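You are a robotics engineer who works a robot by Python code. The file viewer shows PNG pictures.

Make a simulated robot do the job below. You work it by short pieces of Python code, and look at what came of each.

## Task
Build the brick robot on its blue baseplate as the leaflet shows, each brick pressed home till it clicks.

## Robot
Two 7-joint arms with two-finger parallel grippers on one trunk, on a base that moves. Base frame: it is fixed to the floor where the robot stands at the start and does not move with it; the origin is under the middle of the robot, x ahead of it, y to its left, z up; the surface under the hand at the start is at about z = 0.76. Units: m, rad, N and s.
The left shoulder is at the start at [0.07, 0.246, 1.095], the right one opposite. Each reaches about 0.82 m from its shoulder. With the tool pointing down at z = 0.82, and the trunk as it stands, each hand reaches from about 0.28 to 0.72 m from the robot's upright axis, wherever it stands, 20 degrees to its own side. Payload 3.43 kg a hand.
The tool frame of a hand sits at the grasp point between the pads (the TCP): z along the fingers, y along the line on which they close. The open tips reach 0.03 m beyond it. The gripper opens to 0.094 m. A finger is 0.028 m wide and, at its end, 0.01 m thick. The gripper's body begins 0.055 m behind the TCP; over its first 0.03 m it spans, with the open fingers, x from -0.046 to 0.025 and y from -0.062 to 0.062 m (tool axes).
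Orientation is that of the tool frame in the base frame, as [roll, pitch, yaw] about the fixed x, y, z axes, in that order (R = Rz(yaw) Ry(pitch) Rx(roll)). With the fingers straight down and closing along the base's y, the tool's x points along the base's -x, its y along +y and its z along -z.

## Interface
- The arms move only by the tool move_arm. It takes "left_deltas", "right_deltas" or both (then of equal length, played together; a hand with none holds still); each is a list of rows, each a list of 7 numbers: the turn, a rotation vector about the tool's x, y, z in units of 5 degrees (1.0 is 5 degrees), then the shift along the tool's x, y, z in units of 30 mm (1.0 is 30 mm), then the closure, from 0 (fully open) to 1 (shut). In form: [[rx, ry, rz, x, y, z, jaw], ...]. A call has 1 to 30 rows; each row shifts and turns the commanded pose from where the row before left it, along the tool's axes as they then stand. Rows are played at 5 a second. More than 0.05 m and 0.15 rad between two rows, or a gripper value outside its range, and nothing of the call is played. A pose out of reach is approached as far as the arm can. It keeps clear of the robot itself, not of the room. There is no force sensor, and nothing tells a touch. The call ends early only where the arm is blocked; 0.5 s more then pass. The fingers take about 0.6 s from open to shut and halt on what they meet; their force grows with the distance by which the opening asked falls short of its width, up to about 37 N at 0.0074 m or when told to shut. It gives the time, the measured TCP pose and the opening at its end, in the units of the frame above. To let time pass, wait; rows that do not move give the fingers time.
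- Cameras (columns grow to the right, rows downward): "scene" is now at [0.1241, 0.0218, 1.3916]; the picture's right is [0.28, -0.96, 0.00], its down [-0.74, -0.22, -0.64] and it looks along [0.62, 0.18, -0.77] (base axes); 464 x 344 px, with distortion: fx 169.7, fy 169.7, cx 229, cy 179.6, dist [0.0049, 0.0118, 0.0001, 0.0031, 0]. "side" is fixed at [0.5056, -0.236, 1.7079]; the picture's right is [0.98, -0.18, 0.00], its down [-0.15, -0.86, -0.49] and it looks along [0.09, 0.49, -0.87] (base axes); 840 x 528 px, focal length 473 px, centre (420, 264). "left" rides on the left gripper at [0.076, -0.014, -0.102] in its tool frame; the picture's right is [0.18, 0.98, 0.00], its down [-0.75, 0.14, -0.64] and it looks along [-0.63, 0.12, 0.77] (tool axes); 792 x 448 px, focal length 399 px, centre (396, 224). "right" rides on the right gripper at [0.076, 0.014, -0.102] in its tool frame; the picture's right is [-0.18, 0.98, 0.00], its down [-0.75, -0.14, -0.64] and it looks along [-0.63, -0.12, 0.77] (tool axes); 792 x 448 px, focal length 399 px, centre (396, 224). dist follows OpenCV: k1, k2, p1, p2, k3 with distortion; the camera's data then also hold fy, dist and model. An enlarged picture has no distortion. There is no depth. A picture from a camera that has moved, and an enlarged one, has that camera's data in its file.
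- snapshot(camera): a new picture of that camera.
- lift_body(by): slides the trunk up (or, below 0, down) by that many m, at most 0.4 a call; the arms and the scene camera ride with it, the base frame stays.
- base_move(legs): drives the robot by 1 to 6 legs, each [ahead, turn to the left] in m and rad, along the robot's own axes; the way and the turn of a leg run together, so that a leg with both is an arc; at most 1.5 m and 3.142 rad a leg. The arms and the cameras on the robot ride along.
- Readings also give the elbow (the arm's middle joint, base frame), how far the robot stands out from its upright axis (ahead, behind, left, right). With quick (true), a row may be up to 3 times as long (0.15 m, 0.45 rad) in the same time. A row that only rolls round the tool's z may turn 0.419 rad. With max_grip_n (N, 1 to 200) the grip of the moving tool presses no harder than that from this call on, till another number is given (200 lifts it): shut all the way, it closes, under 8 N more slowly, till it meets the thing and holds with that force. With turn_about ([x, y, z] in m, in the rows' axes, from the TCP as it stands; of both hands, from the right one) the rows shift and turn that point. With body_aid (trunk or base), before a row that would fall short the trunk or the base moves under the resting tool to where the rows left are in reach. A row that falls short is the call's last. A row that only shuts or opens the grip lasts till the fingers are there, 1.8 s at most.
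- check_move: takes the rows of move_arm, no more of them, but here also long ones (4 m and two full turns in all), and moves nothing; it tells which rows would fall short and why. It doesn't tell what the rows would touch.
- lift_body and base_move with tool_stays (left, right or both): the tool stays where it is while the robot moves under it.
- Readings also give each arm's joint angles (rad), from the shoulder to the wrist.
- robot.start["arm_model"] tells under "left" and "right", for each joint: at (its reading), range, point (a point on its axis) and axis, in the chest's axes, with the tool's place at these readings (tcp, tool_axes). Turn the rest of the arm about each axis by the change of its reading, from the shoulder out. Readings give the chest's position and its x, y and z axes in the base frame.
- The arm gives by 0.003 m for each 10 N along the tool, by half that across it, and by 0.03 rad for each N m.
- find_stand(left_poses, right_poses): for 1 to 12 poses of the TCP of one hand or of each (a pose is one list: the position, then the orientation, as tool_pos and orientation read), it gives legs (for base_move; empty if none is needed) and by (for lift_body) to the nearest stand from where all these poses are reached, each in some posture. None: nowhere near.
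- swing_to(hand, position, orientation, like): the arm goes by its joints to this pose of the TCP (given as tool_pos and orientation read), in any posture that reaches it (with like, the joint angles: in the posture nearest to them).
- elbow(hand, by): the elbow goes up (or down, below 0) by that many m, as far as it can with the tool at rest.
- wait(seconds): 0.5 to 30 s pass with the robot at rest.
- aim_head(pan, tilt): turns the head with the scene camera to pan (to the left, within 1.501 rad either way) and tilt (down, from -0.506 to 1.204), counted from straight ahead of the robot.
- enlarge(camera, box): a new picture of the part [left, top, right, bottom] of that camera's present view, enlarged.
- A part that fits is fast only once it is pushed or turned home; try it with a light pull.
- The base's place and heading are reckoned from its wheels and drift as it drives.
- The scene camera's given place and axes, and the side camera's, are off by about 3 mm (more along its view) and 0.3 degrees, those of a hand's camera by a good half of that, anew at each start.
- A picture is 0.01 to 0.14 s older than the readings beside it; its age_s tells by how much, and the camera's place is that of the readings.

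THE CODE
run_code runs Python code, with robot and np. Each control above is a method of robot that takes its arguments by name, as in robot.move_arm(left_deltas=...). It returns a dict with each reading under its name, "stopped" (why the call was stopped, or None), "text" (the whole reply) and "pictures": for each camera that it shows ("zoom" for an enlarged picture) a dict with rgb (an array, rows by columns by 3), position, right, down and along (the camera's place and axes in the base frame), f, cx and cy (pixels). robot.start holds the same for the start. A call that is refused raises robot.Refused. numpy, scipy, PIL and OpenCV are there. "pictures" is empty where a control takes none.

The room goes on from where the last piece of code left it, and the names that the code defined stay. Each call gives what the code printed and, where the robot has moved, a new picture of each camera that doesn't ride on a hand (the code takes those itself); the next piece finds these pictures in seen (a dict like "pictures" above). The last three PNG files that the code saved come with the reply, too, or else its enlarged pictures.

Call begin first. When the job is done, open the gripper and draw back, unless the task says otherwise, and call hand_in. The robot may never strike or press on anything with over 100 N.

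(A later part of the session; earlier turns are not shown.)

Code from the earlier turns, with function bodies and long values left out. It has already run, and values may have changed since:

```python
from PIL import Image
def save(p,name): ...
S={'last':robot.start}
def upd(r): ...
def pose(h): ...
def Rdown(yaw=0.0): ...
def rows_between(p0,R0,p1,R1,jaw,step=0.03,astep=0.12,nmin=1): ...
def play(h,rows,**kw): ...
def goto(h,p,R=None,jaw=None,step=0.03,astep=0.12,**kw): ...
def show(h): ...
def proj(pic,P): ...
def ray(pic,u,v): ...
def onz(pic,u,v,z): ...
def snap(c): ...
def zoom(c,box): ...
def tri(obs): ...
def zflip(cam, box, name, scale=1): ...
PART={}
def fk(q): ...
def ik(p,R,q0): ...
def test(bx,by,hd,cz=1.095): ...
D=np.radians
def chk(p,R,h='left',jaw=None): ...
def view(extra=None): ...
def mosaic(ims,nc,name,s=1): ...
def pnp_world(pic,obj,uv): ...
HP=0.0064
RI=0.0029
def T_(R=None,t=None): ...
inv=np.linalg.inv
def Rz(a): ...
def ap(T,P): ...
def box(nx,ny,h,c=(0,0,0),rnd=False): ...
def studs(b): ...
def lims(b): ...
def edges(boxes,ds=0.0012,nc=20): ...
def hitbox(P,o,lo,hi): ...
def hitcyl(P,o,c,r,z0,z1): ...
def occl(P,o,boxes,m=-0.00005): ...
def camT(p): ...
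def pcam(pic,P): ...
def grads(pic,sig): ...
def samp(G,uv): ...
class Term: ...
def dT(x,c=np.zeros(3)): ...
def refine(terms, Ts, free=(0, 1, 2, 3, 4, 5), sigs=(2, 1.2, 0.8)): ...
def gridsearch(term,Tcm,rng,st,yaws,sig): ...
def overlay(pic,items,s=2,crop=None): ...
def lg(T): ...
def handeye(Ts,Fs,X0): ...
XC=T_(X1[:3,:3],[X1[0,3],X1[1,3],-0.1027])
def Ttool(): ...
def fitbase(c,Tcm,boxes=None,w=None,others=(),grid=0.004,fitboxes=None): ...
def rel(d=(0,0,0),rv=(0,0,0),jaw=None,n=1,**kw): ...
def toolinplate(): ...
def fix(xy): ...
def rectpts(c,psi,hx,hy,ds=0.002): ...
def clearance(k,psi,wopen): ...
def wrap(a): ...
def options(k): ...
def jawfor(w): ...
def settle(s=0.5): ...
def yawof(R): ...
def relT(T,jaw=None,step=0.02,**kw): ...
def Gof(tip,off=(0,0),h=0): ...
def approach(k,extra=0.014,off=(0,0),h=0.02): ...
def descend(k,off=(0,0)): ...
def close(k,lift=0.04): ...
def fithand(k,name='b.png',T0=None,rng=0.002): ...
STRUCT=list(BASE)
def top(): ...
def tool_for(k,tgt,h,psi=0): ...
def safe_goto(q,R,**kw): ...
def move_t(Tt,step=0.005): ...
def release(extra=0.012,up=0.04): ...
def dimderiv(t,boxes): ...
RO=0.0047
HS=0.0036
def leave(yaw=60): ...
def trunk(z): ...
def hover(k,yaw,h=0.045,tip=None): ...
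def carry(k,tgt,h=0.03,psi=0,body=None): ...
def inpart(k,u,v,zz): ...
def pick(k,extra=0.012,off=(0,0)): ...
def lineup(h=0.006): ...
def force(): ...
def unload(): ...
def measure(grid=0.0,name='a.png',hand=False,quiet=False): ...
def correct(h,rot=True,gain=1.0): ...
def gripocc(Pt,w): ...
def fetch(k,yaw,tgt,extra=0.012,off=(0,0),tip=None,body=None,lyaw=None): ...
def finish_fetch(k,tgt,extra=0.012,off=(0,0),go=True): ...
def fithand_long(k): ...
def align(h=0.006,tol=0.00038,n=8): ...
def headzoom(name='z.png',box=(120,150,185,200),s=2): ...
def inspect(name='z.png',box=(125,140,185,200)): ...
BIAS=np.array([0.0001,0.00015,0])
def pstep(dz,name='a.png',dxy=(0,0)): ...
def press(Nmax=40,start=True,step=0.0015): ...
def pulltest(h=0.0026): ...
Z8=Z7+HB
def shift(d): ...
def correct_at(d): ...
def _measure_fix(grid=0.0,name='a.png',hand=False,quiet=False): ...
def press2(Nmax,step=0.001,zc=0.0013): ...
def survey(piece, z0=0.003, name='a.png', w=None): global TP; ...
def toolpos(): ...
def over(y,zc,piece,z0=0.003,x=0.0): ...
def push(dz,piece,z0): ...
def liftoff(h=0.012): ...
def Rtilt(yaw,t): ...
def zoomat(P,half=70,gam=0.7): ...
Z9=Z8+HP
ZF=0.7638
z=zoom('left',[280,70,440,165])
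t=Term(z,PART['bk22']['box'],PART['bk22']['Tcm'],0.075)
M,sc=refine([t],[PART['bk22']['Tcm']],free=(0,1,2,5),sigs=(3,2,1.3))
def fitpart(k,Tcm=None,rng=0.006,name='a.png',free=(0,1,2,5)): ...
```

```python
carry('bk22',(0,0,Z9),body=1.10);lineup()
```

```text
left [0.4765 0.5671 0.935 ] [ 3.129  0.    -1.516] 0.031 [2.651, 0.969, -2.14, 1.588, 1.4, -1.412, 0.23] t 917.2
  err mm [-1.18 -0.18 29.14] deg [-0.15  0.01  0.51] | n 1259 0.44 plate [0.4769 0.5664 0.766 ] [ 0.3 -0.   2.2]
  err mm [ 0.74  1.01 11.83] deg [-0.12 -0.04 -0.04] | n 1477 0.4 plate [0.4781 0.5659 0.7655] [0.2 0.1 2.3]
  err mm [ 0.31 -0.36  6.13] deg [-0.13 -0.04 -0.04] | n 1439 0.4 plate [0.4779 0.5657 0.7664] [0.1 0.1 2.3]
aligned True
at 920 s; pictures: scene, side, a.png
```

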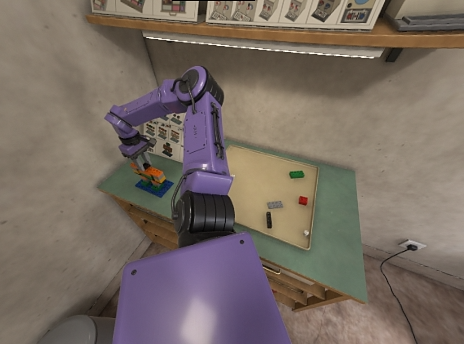

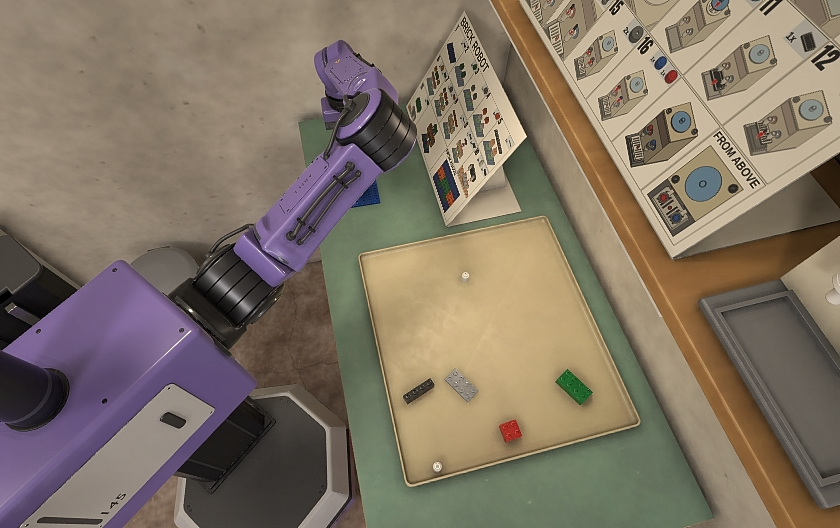

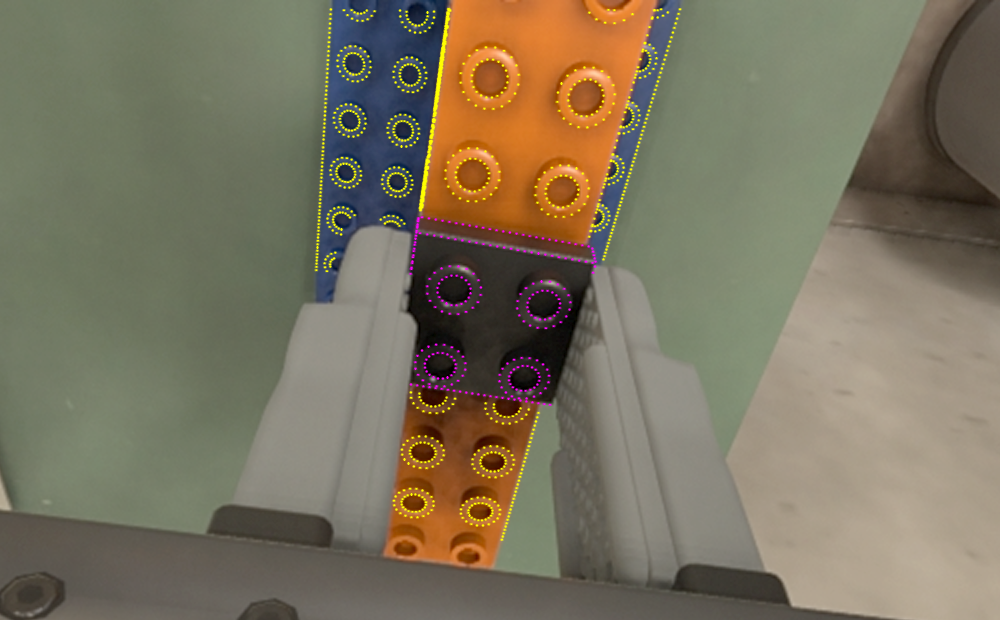

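```python
ok=press(30) and pulltest()
if ok:
    release();fetch('gyP',125,(0,0,Z9+HP),tip=0.0005,lyaw=80)
```

```text
cmd 4.6 err [ 0.42 -0.52  4.79] [ 0.4 -0.3  0. ] slip [ 0.  -0.2  0.5] ~N -1 z 0.9117 tilt [0.1 0.1] 
  cmd 3.1 err [ 0.46 -0.5   3.6 ] [ 0.3 -0.2  0.1] slip [ 0.  -0.2  0.5] ~N -0 z 0.9095 tilt [0.2 0.1] 
  cmd 1.6 err [ 0.44 -0.48  3.24] [ 0.3 -0.3  0.1] slip [ 0.  -0.2  0.5] ~N 4 z 0.9092 tilt [0.2 0.1] 
  cmd 0.1 err [ 0.45 -0.48  3.22] [ 0.4 -0.2 -0. ] slip [ 0.  -0.2  0.5] ~N 9 z 0.9092 tilt [0.1 0. ] 
  cmd -1.4 err [ 0.43 -0.49  3.22] [ 0.4 -0.1  0. ] slip [ 0.  -0.2  0.5] ~N 14 z 0.9091 tilt [0.1 0. ] 
  cmd -2.9 err [ 0.42 -0.5   3.21] [ 0.5 -0.   0. ] slip [ 0.  -0.2  0.5] ~N 19 z 0.9091 tilt [ 0.2 -0. ] 
  cmd -4.4 err [ 0.42 -0.55  3.22] [0.5 0.2 0.1] slip [ 0.  -0.2  0.5] ~N 24 z 0.9091 tilt [ 0.1 -0.1] 
  cmd -5.9 err [ 0.38 -0.54  3.16] [0.6 0.4 0.2] slip [ 0.  -0.2  0.5] ~N 29 z 0.909 tilt [ 0.2 -0.1] 
  cmd -7.4 err [ 0.17 -0.46  2.95] [0.6 0.3 0.4] slip [-0.  -0.1  0.4] ~N 33 z 0.9089 tilt [ 0.2 -0.1] 
no click
at 929 s; pictures: scene, side, a.png
```

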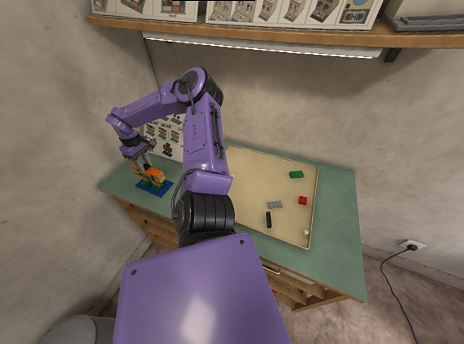

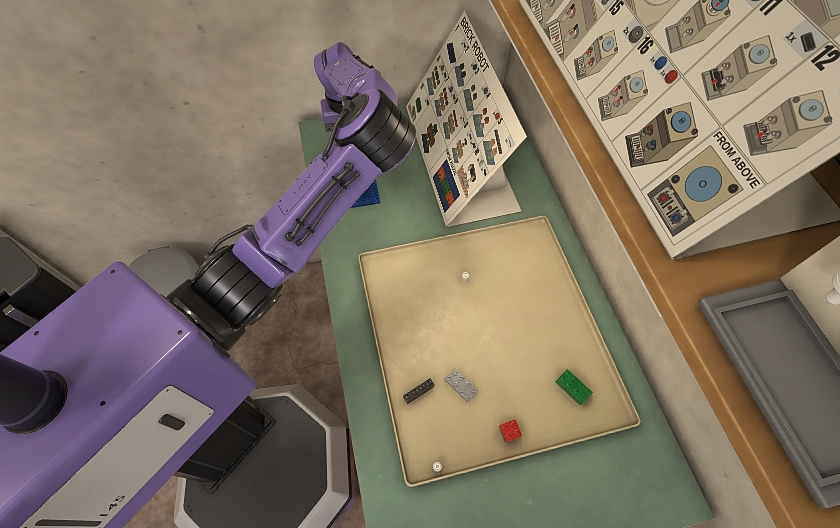

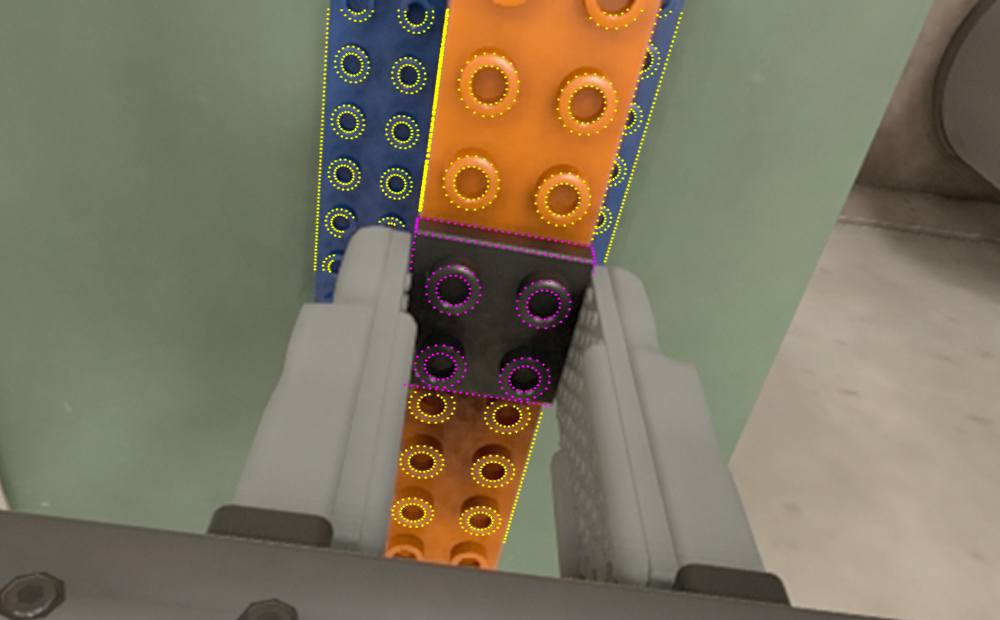

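```python
BIAS0=BIAS.copy()
def backoff(h=0.003):
    unload();d=(XC@S['F'])[:3,:3]@np.array([0,0,h]);rel(d,n=2);settle();S['F']=inv(XC)@inv(T_(None,d))@XC@S['F'];measure(hand=True)
backoff();PART['bk22']['H']=S['Hm'].copy();BIAS=BIAS0+[-0.0001,0.0005,-0.00105]
measure();print(align(0.0065,0.0004,8))
```

```text
err mm [ 0.3  -1.06  5.01] deg [0.31 0.62 0.54] | n 1444 0.39 plate [0.4788 0.5648 0.7661] [ 0.2 -0.2  2.3]
  err mm [ 0.4  -1.57  6.05] deg [0.31 0.62 0.54] | n 1432 0.39 plate [0.4788 0.5648 0.7661] [ 0.2 -0.2  2.3]
  err mm [0.14 0.02 6.47] deg [ 0.05 -0.07  0.09] | n 1026 0.36 plate [0.4787 0.5653 0.7671] [ 0.2 -0.2  2.2]
True
at 933 s; pictures: scene, side, a.png
```

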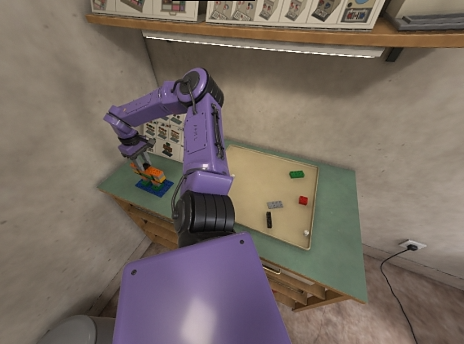

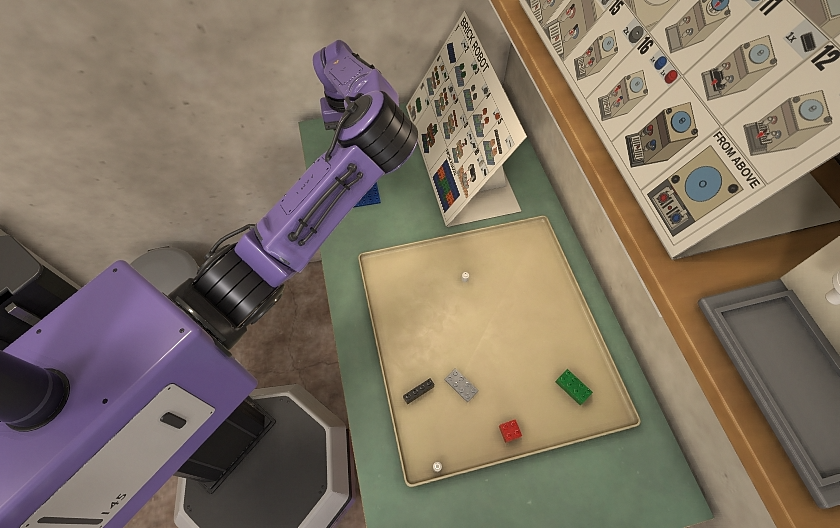

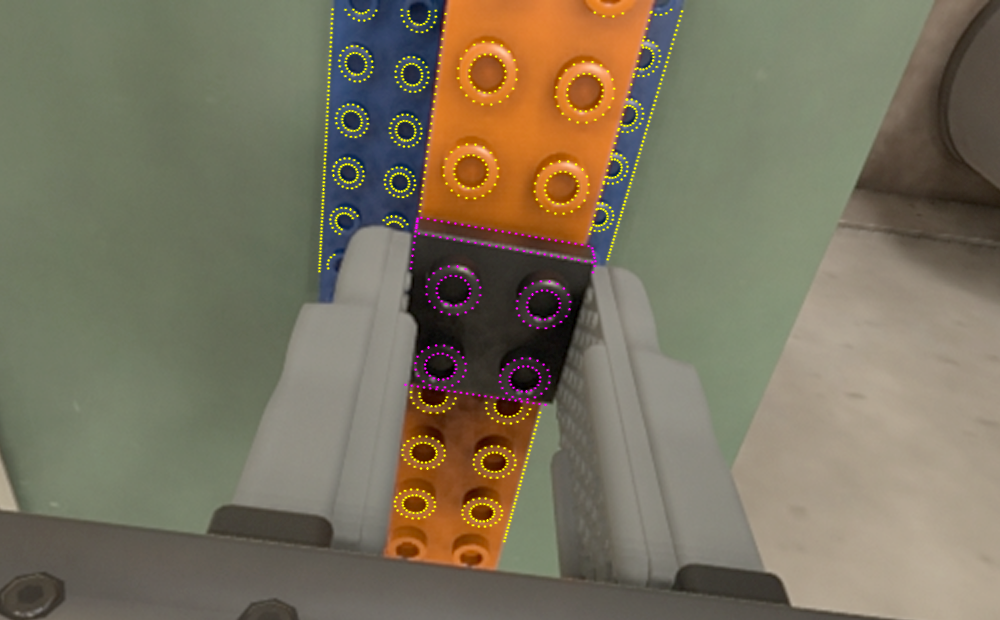

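```python
ok=press(21)
```

```text
cmd 5.0 err [0.24 0.08 5.36] [0.2 0.  0.1] slip [-0.  0. -0.] ~N 1 z 0.9103 tilt [ 0.2 -0.2] 
  cmd 3.5 err [0.11 0.17 3.82] [0.1 0.2 0.2] slip [-0.  0. -0.] ~N 1 z 0.9089 tilt [ 0.2 -0.1] 
  cmd 2.0 err [-0.24  0.02  3.16] [ 0.2 -0.1  0.1] slip [ 0.   0.  -0.1] ~N 4 z 0.9091 tilt [ 0.2 -0.2] 
  cmd 0.5 err [-0.25  0.03  2.99] [ 0.3 -0.1  0.1] slip [ 0.  0. -0.] ~N 9 z 0.909 tilt [ 0.2 -0.2] 
  cmd -1.0 err [-0.26  0.03  2.72] [ 0.3 -0.1  0.2] slip [-0.  0. -0.] ~N 13 z 0.9087 tilt [ 0.2 -0.1] 
  cmd -2.5 err [-0.25  0.02  1.92] [ 0.3 -0.1  0.2] slip [ 0.  0. -0.] ~N 15 z 0.9062 tilt [ 0.2 -0.1] 
  cmd -4.0 err [-0.21  0.01  0.68] [ 0.4 -0.3  0.1] slip [0. 0. 0.] ~N 16 z 0.9049 tilt [ 0.3 -0.1] 
CLICK
  cmd -5.0 err [-0.18 -0.04  0.69] [ 0.4 -0.5  0.1] slip [ 0.1 -0.   0.1] ~N 19 z 0.9048 tilt [ 0.2 -0.1]
at 941 s; pictures: scene, side, a.png
```

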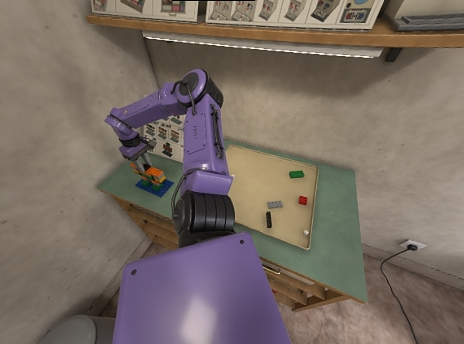

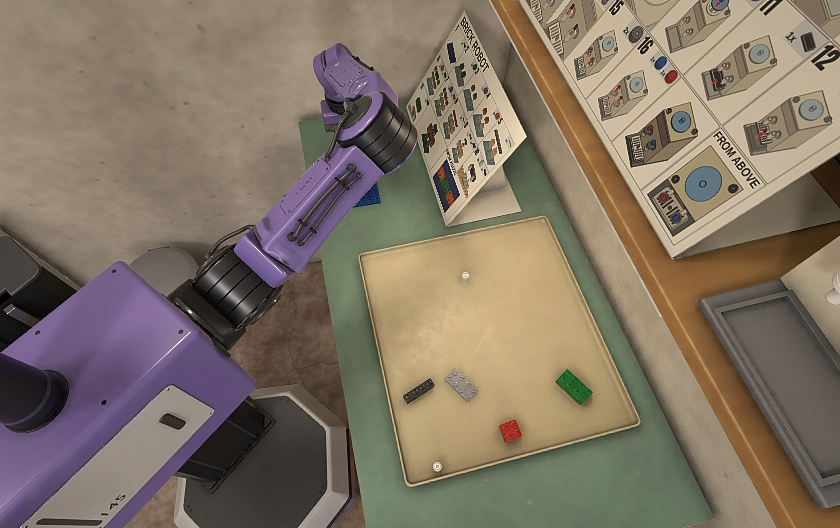

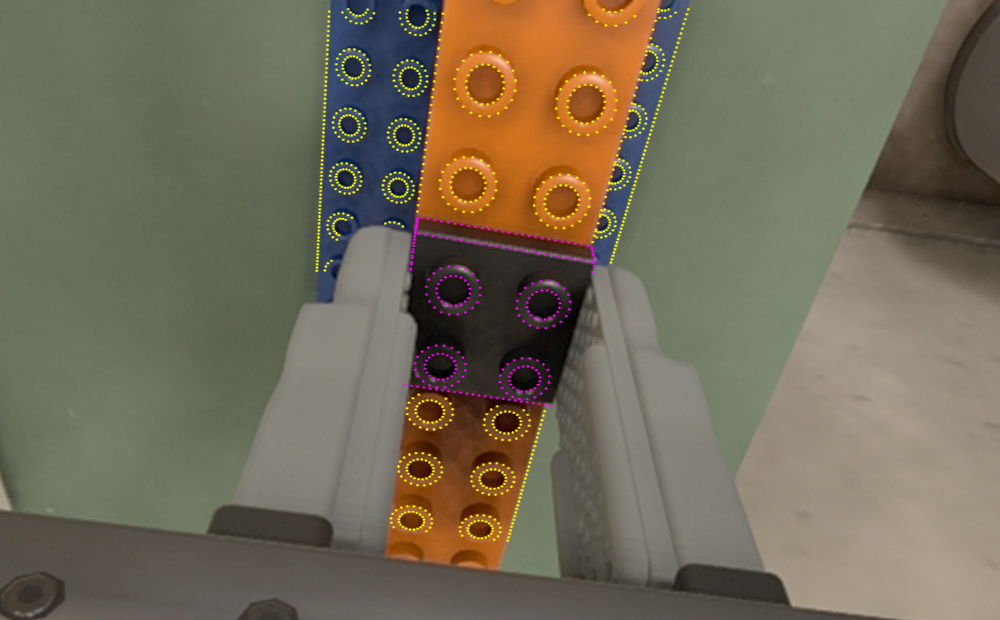

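```python
unload();release(up=0.025);BIAS=BIAS0.copy()
B22=STRUCT.pop()
over(0.0,Z9+0.001+HP+HS,B22,z0=0.0)
for i in range(16):
    zp=toolpos()[2];E,N=push(0.0015,B22,0.0)
    if N>23: break
liftoff(0.025);STRUCT.append(B22)
```

```text
left [0.4801 0.5677 0.9314] [ 3.141 -0.002 -1.54 ] 0.0438 [2.646, 0.983, -2.138, 1.585, 1.428, -1.415, 0.194] t 945.9
piece off seat [-0.01  0.27  0.53] [ 2.01 -1.15 -0.42] 0.33 0.37 [0.4796 0.5658 0.7656] [ 0.1 -0.2  2.3]
piece off seat [-0.11  0.94 -0.46] [ 3.78 -1.02 -0.2 ] 0.32 0.37 [0.4796 0.5658 0.7675] [ 0.  -0.2  2.4]
piece off seat [-0.26  0.83 -1.79] [-2.18  0.38  0.24] 0.33 0.42 [0.4784 0.5664 0.7657] [ 0.2 -0.1  2.3]
tool [  0.14  -0.28 153.83]
piece off seat [ 0.04  0.44 -0.67] [-1.77 -1.04 -0.43] 0.33 0.42 [0.479  0.565  0.7667] [ 0.2 -0.1  2.3]
     tool [ -0.71  -0.71 152.71] ~N 1 read z 0.9194 w 0.0058 
piece off seat [-0.44  0.73 -1.34] [-1.86  1.63  0.77] 0.33 0.43 [0.479  0.5654 0.7662] [ 0.1 -0.1  2.3]
     tool [ -0.68  -0.63 150.86] ~N 0 read z 0.9171 w 0.0058 
piece off seat [-0.41  0.8  -1.6 ] [-2.05  1.42  0.6 ] 0.33 0.43 [0.4791 0.5655 0.7663] [ 0.2 -0.2  2.3]
     tool [ -0.71  -0.64 150.76] ~N 5 read z 0.917 w 0.0058 
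piece off seat [-0.61  0.73 -1.45] [-2.08  2.94  1.33] 0.33 0.44 [0.4789 0.5653 0.7662] [ 0.1 -0.1  2.3]
     tool [ -0.75  -0.71 150.72] ~N 10 read z 0.9169 w 0.0058 
piece off seat [-0.32  0.8  -1.53] [-1.96  1.2   0.52] 0.33 0.43 [0.479  0.5654 0.7662] [ 0.2 -0.2  2.3]
     tool [ -0.74  -0.73 150.69] ~N 15 read z 0.9169 w 0.0058 
piece off seat [-0.33  0.83 -2.3 ] [-2.25  1.05  0.3 ] 0.33 0.45 [0.4788 0.5649 0.7663] [ 0.  -0.1  2.4]
     tool [ -0.71  -0.65 150.04] ~N 17 read z 0.9163 w 0.0058 
piece off seat [-0.52  0.8  -2.19] [-2.14  2.43  0.97] 0.33 0.44 [0.4791 0.5652 0.7662] [ 0.2 -0.2  2.3]
     tool [ -0.69  -0.69 150.05] ~N 22 read z 0.9162 w 0.0058 
piece off seat [-0.22  0.91 -2.45] [-2.13  0.47  0.01] 0.33 0.44 [0.4792 0.5653 0.7663] [ 0.2 -0.2  2.4]
     tool [ -0.68  -0.66 149.95] ~N 27 read z 0.9162 w 0.0058
at 962 s; pictures: scene, side, a.png
```

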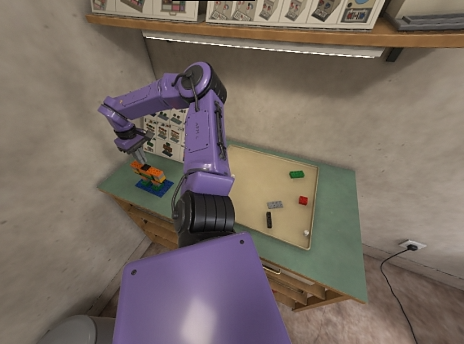

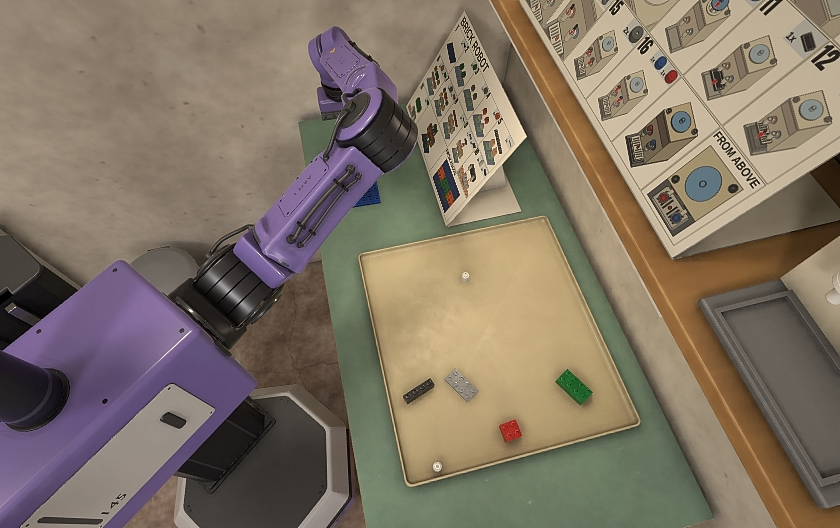

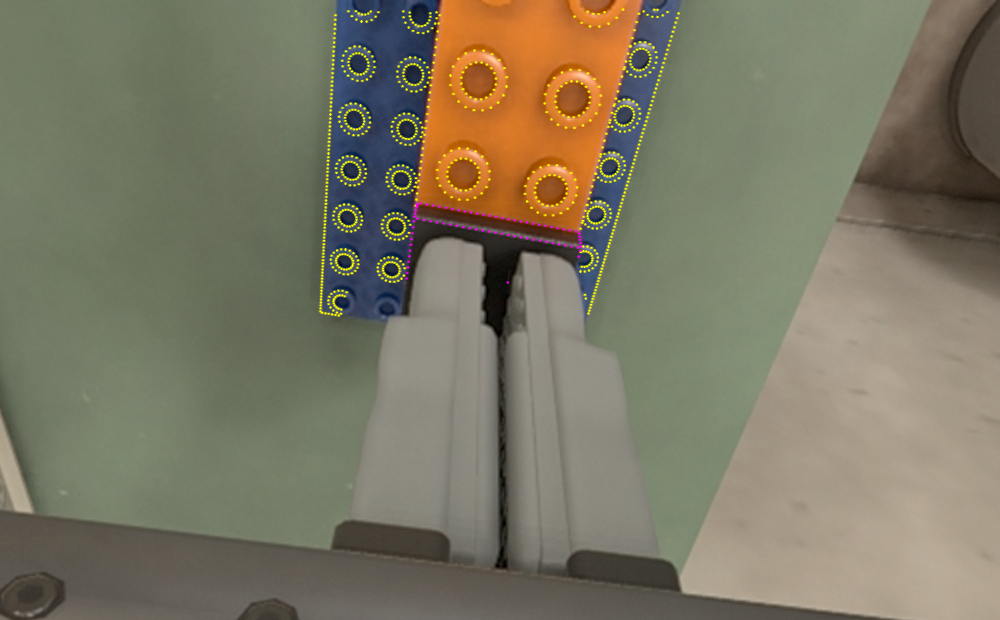

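```python
def press(nst,start=True,step=0.0015,Nmax=None):
    Nh=5.2*nst+3;Nmax=Nmax or Nh+4
    if start: S['cmd']=S['E'][2]
    clicked=False;zc=None
    for i in range(30):
        z0=S['E'][2];N0=force();E=pstep(step if not clicked else 0.001)
        if S['stop']: return False
        if zc is None and force()>2.5: zc=E[2]
        if zc is not None and zc-E[2]>0.002 and not clicked: print('CLICK');clicked=True
        if clicked and force()>Nh and abs(z0-E[2])<0.00012: print('home at',round(E[2]*1000,2),'after',round((zc-E[2])*1000,2));return True
        if (not clicked and force()>Nmax) or force()>Nmax+8 or np.abs(E[:2]).max()>0.002 or np.abs(E[3:5]).max()>D(3): print('no click');return False
    return False
fetch('gyP',125,(0,0,Z9+HP),tip=0.0012,lyaw=80)
```

```text
left [0.6395 0.004  0.8405] [ 3.14  -0.003 -0.95 ] 0.0745 [2.351, -0.187, -0.625, 2.128, 1.22, -0.768, 1.932] t 971.7
fit gyP 517 0.32 world [0.6355 0.0086 0.7651] 35.8 in tool [-6.3  0.4 75.3]
fit gyP 516 0.32 world [0.6362 0.0102 0.7645] 35.8 in tool [ 0.5  0.2 51.4]
fit gyP 509 0.33 world [0.6372 0.0095 0.7637] 35.7 in tool [-0.4 -0.  30.5]
left [0.6375 0.0088 0.7942] [ 3.141  0.004 -0.945] 0.0305 [2.257, -0.099, -0.567, 2.098, 1.267, -0.639, 1.822] t 976.8
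left [0.6372 0.0077 0.8357] [-3.141  0.004 -0.945] 0.0305 [2.353, -0.168, -0.614, 2.142, 1.204, -0.737, 1.918] t 978.6
hand gyP 466 0.33 pos mm [-0.72  0.22 30.8 ] rot deg [ 0.5 -0.1  0.3]
left [0.4788 0.5638 0.9429] [ 3.131 -0.004 -1.528] 0.0305 [2.662, 0.948, -2.15, 1.59, 1.388, -1.426, 0.232] t 988.1
  err mm [ 0.33 -0.32 30.21] deg [-0.21  0.22 -0.17] | n 875 0.42 plate [0.4781 0.5647 0.7667] [ 0.1 -0.1  2.3]
  err mm [ 0.54 -0.34 10.87] deg [-0.01 -0.24 -0.12] | n 899 0.36 plate [0.4792 0.5644 0.7669] [ 0.1 -0.   2.3]
  err mm [-0.27 -0.17  6.11] deg [-0.01 -0.24 -0.13] | n 802 0.36 plate [0.4783 0.5651 0.7666] [ 0.  -0.1  2.3]
aligned True
at 991 s; pictures: scene, side, p.png, a.png
```

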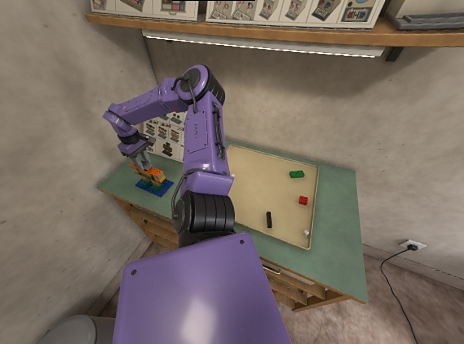

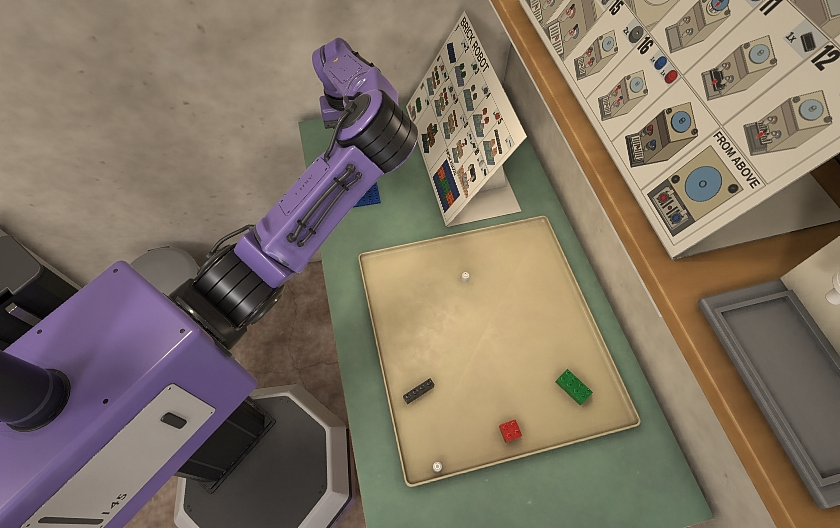

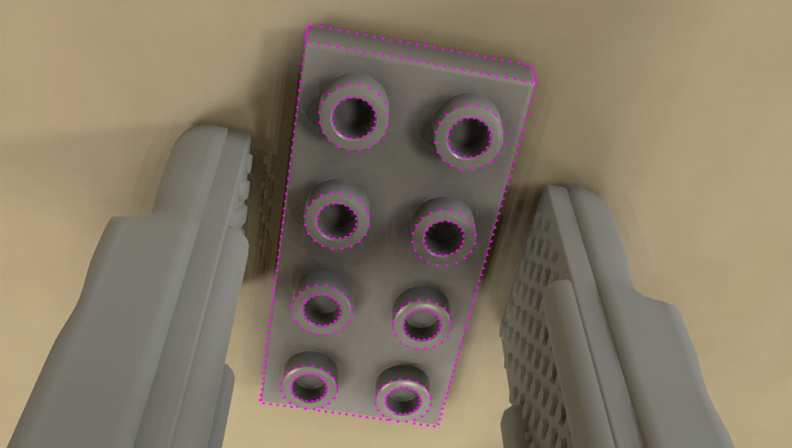

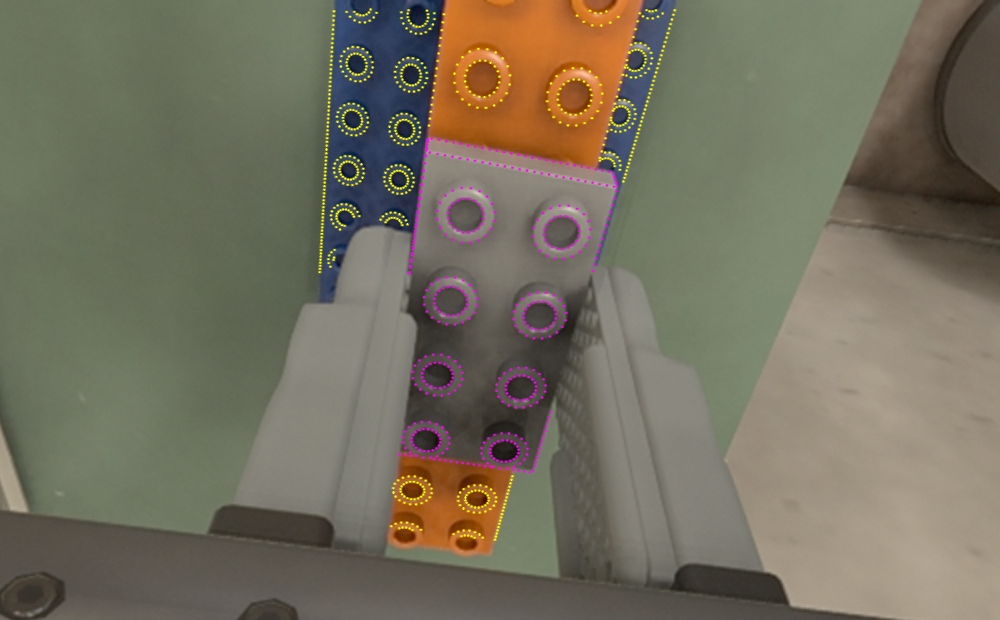

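```python
ok=press(4)
if ok:
    unload();release(up=0.025)
    GP=STRUCT.pop()
    over(0.0,Z9+HP+0.001+HP+HS,GP,z0=0.0)
    for i in range(16):
        E,N=push(0.0015,GP,0.0)
        if N>23: break
    liftoff(0.025);STRUCT.append(GP)
```

```text
cmd 4.6 err [-0.13 -0.36  5.24] [-0.1 -0.1 -0. ] slip [ 0.  -0.2  0.3] ~N 1 z 0.9171 tilt [ 0.  -0.1] 
  cmd 3.1 err [-0.11 -0.25  3.67] [-0.1 -0.1  0.3] slip [ 0.  -0.2  0.3] ~N 1 z 0.9163 tilt [ 0.1 -0.1] 
  cmd 1.6 err [-0.11 -0.25  3.44] [-0.  -0.2  0.2] slip [ 0.  -0.2  0.3] ~N 5 z 0.9161 tilt [ 0.1 -0.1] 
  cmd 0.1 err [-0.12 -0.24  3.24] [ 0.  -0.2  0.2] slip [ 0.  -0.2  0.3] ~N 10 z 0.9158 tilt [ 0.1 -0.1] 
  cmd -1.4 err [-0.11 -0.24  3.03] [ 0.1 -0.2  0.2] slip [ 0.  -0.2  0.3] ~N 14 z 0.9149 tilt [ 0.  -0.1] 
  cmd -2.9 err [-0.11 -0.25  2.73] [ 0.2 -0.2  0.1] slip [ 0.  -0.3  0.3] ~N 18 z 0.9146 tilt [ 0.  -0.2] 
  cmd -4.4 err [-0.12 -0.2   0.49] [ 0.1 -0.2  0.1] slip [ 0.  -0.2  0.3] ~N 15 z 0.9129 tilt [ 0.1 -0.1] 
CLICK
  cmd -5.4 err [-0.11 -0.22  0.5 ] [ 0.1 -0.2  0.1] slip [ 0.  -0.3  0.3] ~N 19 z 0.9129 tilt [ 0.1 -0.1] 
  cmd -6.4 err [-0.12 -0.2   0.1 ] [ 0.2 -0.2  0.1] slip [ 0.  -0.2  0.3] ~N 21 z 0.9125 tilt [ 0.1 -0.2] 
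  cmd -7.4 err [-0.12 -0.21  0.07] [ 0.3 -0.3  0.1] slip [ 0.  -0.2  0.3] ~N 24 z 0.9124 tilt [ 0.  -0.2] 
home at 0.07 after 3.37
left [0.479  0.5631 0.9378] [ 3.14   0.003 -1.523] 0.0435 [2.651, 0.955, -2.142, 1.602, 1.407, -1.408, 0.215] t 1005.0
piece off seat [ 0.13 -0.07  0.51] [ 0.4  -0.25  0.12] 0.31 0.45 [0.4791 0.565  0.7659] [ 0.  -0.2  2.4]
piece off seat [ 0.21 -0.    0.44] [ 0.57 -0.37 -0.01] 0.31 0.41 [0.4782 0.5663 0.7663] [ 0.2 -0.1  2.4]
piece off seat [ 0.19 -0.02  0.53] [ 0.6  -0.43  0.01] 0.31 0.44 [0.4779 0.5658 0.765 ] [ 0.2 -0.2  2.3]
tool [ -0.11  -0.22 160.22]
piece off seat [0.12 0.   0.33] [ 0.48 -0.21  0.04] 0.31 0.44 [0.4785 0.5647 0.7662] [ 0.2 -0.1  2.3]
     tool [ -0.07  -0.14 158.37] ~N -1 read z 0.9246 w 0.0054 
piece off seat [ 0.21 -0.04  0.69] [ 0.73 -0.34 -0.04] 0.31 0.44 [0.4793 0.5655 0.7658] [ 0.2 -0.2  2.3]
     tool [  0.02  -0.08 157.22] ~N -0 read z 0.923 w 0.0054 
piece off seat [ 0.25 -0.07  0.94] [ 0.99 -0.54 -0.1 ] 0.31 0.45 [0.479  0.5653 0.7653] [ 0.1 -0.2  2.4]
     tool [  0.12  -0.05 156.63] ~N 3 read z 0.9219 w 0.0055 
piece off seat [ 0.21 -0.04  0.76] [ 1.06 -0.66 -0.11] 0.31 0.44 [0.4787 0.5656 0.7652] [ 0.2 -0.1  2.4]
     tool [  0.06  -0.08 156.48] ~N 8 read z 0.9217 w 0.0055 
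piece off seat [ 0.22 -0.03  0.68] [ 1.11 -0.87 -0.14] 0.31 0.45 [0.4788 0.5655 0.7653] [ 0.1 -0.1  2.4]
     tool [  0.03  -0.1  156.42] ~N 12 read z 0.9217 w 0.0055 
piece off seat [ 0.22 -0.05  0.67] [ 1.04 -0.88 -0.13] 0.31 0.45 [0.4786 0.5656 0.7652] [ 0.2 -0.   2.4]
     tool [  0.    -0.16 156.46] ~N 17 read z 0.9217 w 0.0055 
piece off seat [ 0.21 -0.06  0.63] [ 0.99 -0.85 -0.13] 0.31 0.45 [0.4792 0.5651 0.7653] [-0.  -0.2  2.5]
     tool [ -0.01  -0.18 156.44] ~N 22 read z 0.9217 w 0.0055 
piece off seat [ 0.21 -0.05  0.6 ] [ 0.96 -0.85 -0.14] 0.31 0.45 [0.4791 0.5653 0.7653] [ 0.1 -0.2  2.5]
     tool [ -0.04  -0.18 156.42] ~N 27 read z 0.9217 w 0.0055
at 1022 s; pictures: scene, side, a.png
```

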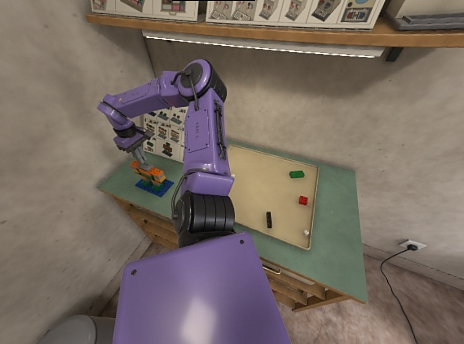

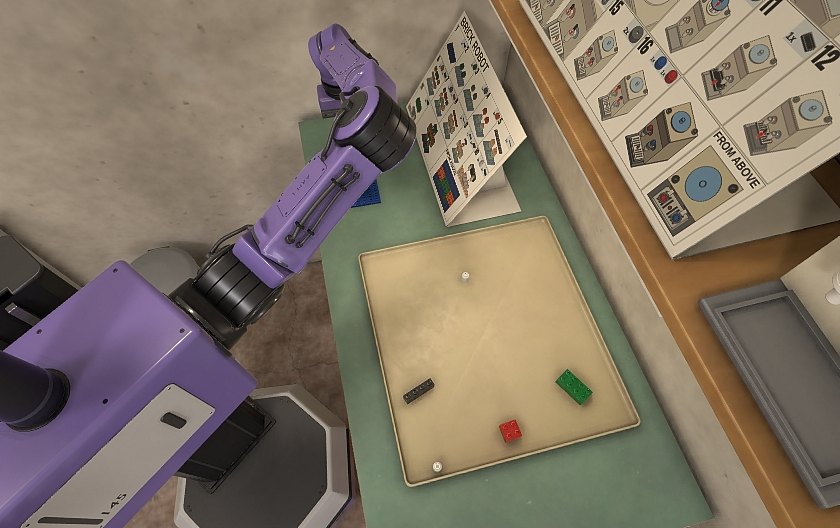

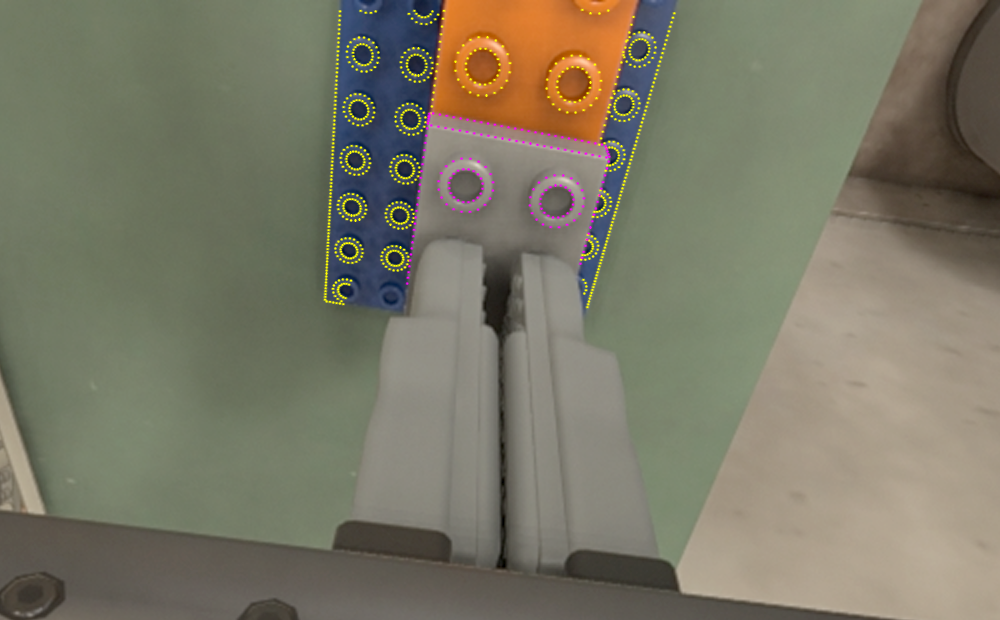

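```python
Z10=Z9+2*HP;RR=0.00778
def edges(boxes,ds=0.0012,nc=20):
    P=[];Tn=[];K=[]
    def circ(c,r_,n,k):
        a=np.linspace(0,2*np.pi,n,endpoint=False);P.append(c+np.c_[np.cos(a),np.sin(a),0*a]*r_);Tn.append(np.c_[-np.sin(a),np.cos(a),0*a]);K.append(np.full(n,k))
    def line(p,q,k):
        n=max(2,int(np.linalg.norm(q-p)/ds));s=(np.arange(n)+.5)/n
        P.append(p+np.outer(s,q-p));Tn.append(np.tile((q-p)/np.linalg.norm(q-p),(n,1)));K.append(np.full(n,k))
    for b in boxes:
        for s in studs(b):
            for r_,k in((RO,0),(RI,1)): circ(s+[0,0,HS],r_,36 if b['rnd'] else nc,k)
        lo,hi=lims(b)
        if b['rnd']:
            circ(b['c']+[0,0,b['h']],RR,64,2);circ(b['c'],RR,64,3);continue
        cs=[(lo[0],lo[1]),(hi[0],lo[1]),(hi[0],hi[1]),(lo[0],hi[1])]
        for i in range(4):
            p,q=cs[i],cs[(i+1)%4]
            line(np.r_[p,hi[2]],np.r_[q,hi[2]],2);line(np.r_[p,lo[2]],np.r_[q,lo[2]],3);line(np.r_[p,lo[2]],np.r_[p,hi[2]],4)
    return np.vstack(P),np.vstack(Tn),np.concatenate(K)
def occl(P,o,boxes,m=-0.00005):
    h=np.zeros(len(P),bool)
    for b in boxes:
        lo,hi=lims(b)
        if b['rnd']: h|=hitcyl(P,o,b['c'],RR+m,lo[2]-m,hi[2]+m)
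        else: h|=hitbox(P,o,lo-m,hi+m)
        for s in studs(b): h|=hitcyl(P,o,s,RO+max(m,0.0003),s[2],s[2]+HS+m)
    return h
leave(80);hover('whA',70);fitpart('whA',free=(0,1));fitpart('whA',PART['whA']['Tcm'],rng=0.001,name='b.png')
```

```text
left [0.6912 0.2377 0.8456] [ 3.139  0.    -1.919] 0.0756 [2.096, 0.236, -1.154, 1.93, 1.48, -1.084, 0.407] t 1030.5
fit whA 168 0.29 world [0.6926 0.2434 0.7638] -20.0 in tool [-5.8  0.4 81.8]
fit whA 168 0.28 world [0.6926 0.2435 0.7636] -20.0 in tool [-5.9  0.4 82. ]
at 1030 s; pictures: scene, side, a.png, b.png
```

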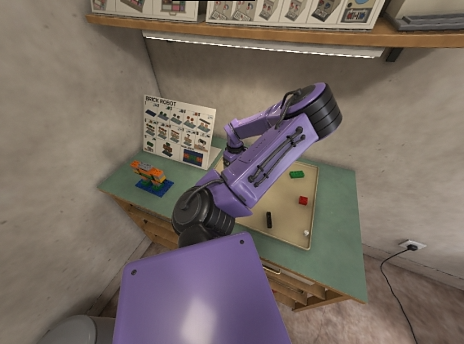

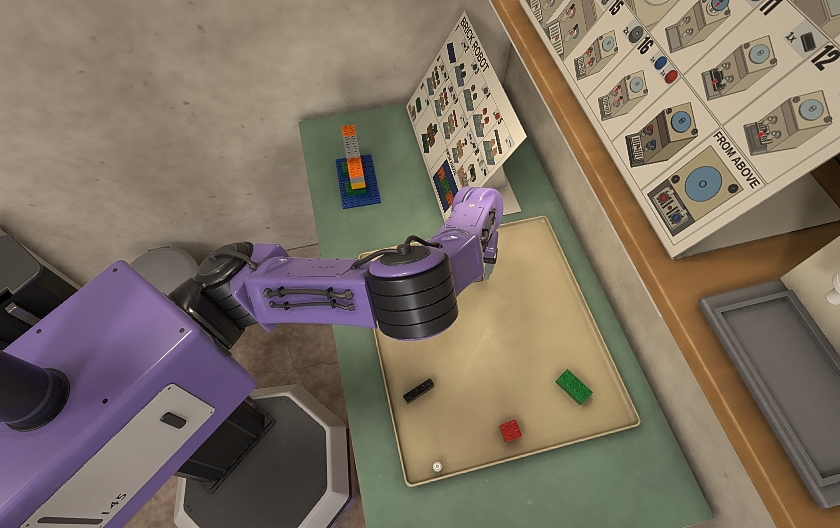

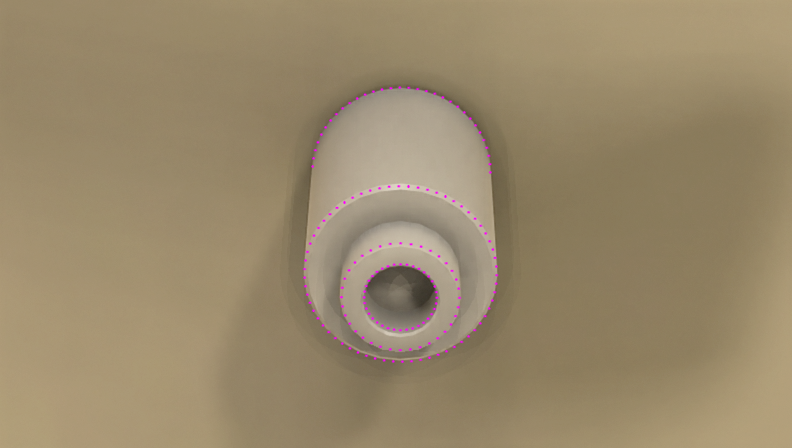

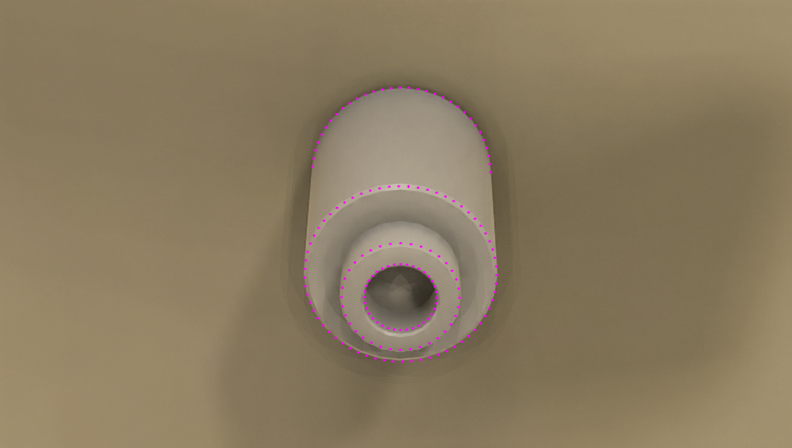

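```python
def fithand_round(k,name='b.png'):
    p=PART[k];T0=XC@p['Tcm'];T0=T_(inv(Gof(0))[:3,:3],[T0[0,3],0.0003,T0[2,3]]);Tcm=inv(XC)@T0
    z=zoom('left',[325,105,475,190]);t=Term(z,p['box'],Tcm,0.0156);M,sc=gridsearch(t,Tcm,0.0015,0.0003,[0],3);Tcm=Tcm@M
    t=Term(z,p['box'],Tcm,0.0156);M,sc=refine([t],[Tcm],free=(0,1),sigs=(3,1.5));Tcm=Tcm@M;print('fixed z',np.round((XC@Tcm)[:3,3]*1000,2),round(sc,3))
    M,sc=refine([t],[Tcm],free=(0,1,2),sigs=(2,1.5));T2=Tcm@M;print('free z',np.round((XC@T2)[:3,3]*1000,2),round(sc,3))
    p['H']=Tcm;Image.fromarray(overlay(z,[(t.uv(Tcm),(255,0,255))],1)).save(name)
k='whA';approach(k,0.014);descend(k);Image.fromarray(S['ov']).save('p.png');close(k);fithand_round(k)
```

```text
fit whA 169 0.25 world [0.6917 0.2436 0.7642] -20.1 in tool [ 0.   1.4 56.5]
fit whA 168 0.24 world [0.6928 0.2446 0.7627] -20.1 in tool [ 0.1 -0.2 38. ]
left [0.6898 0.2428 0.8005] [-3.137  0.002 -1.921] 0.014 [2.028, 0.319, -1.07, 1.888, 1.541, -0.997, 0.319] t 1035.1
left [0.6918 0.2442 0.8418] [-3.137  0.002 -1.921] 0.014 [2.091, 0.255, -1.155, 1.923, 1.496, -1.079, 0.382] t 1037.0
fixed z [-0.32  0.56 37.97] 0.213
free z [ 1.    0.27 35.76] 0.272
at 1037 s; pictures: scene, side, a.png, p.png, b.png
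```

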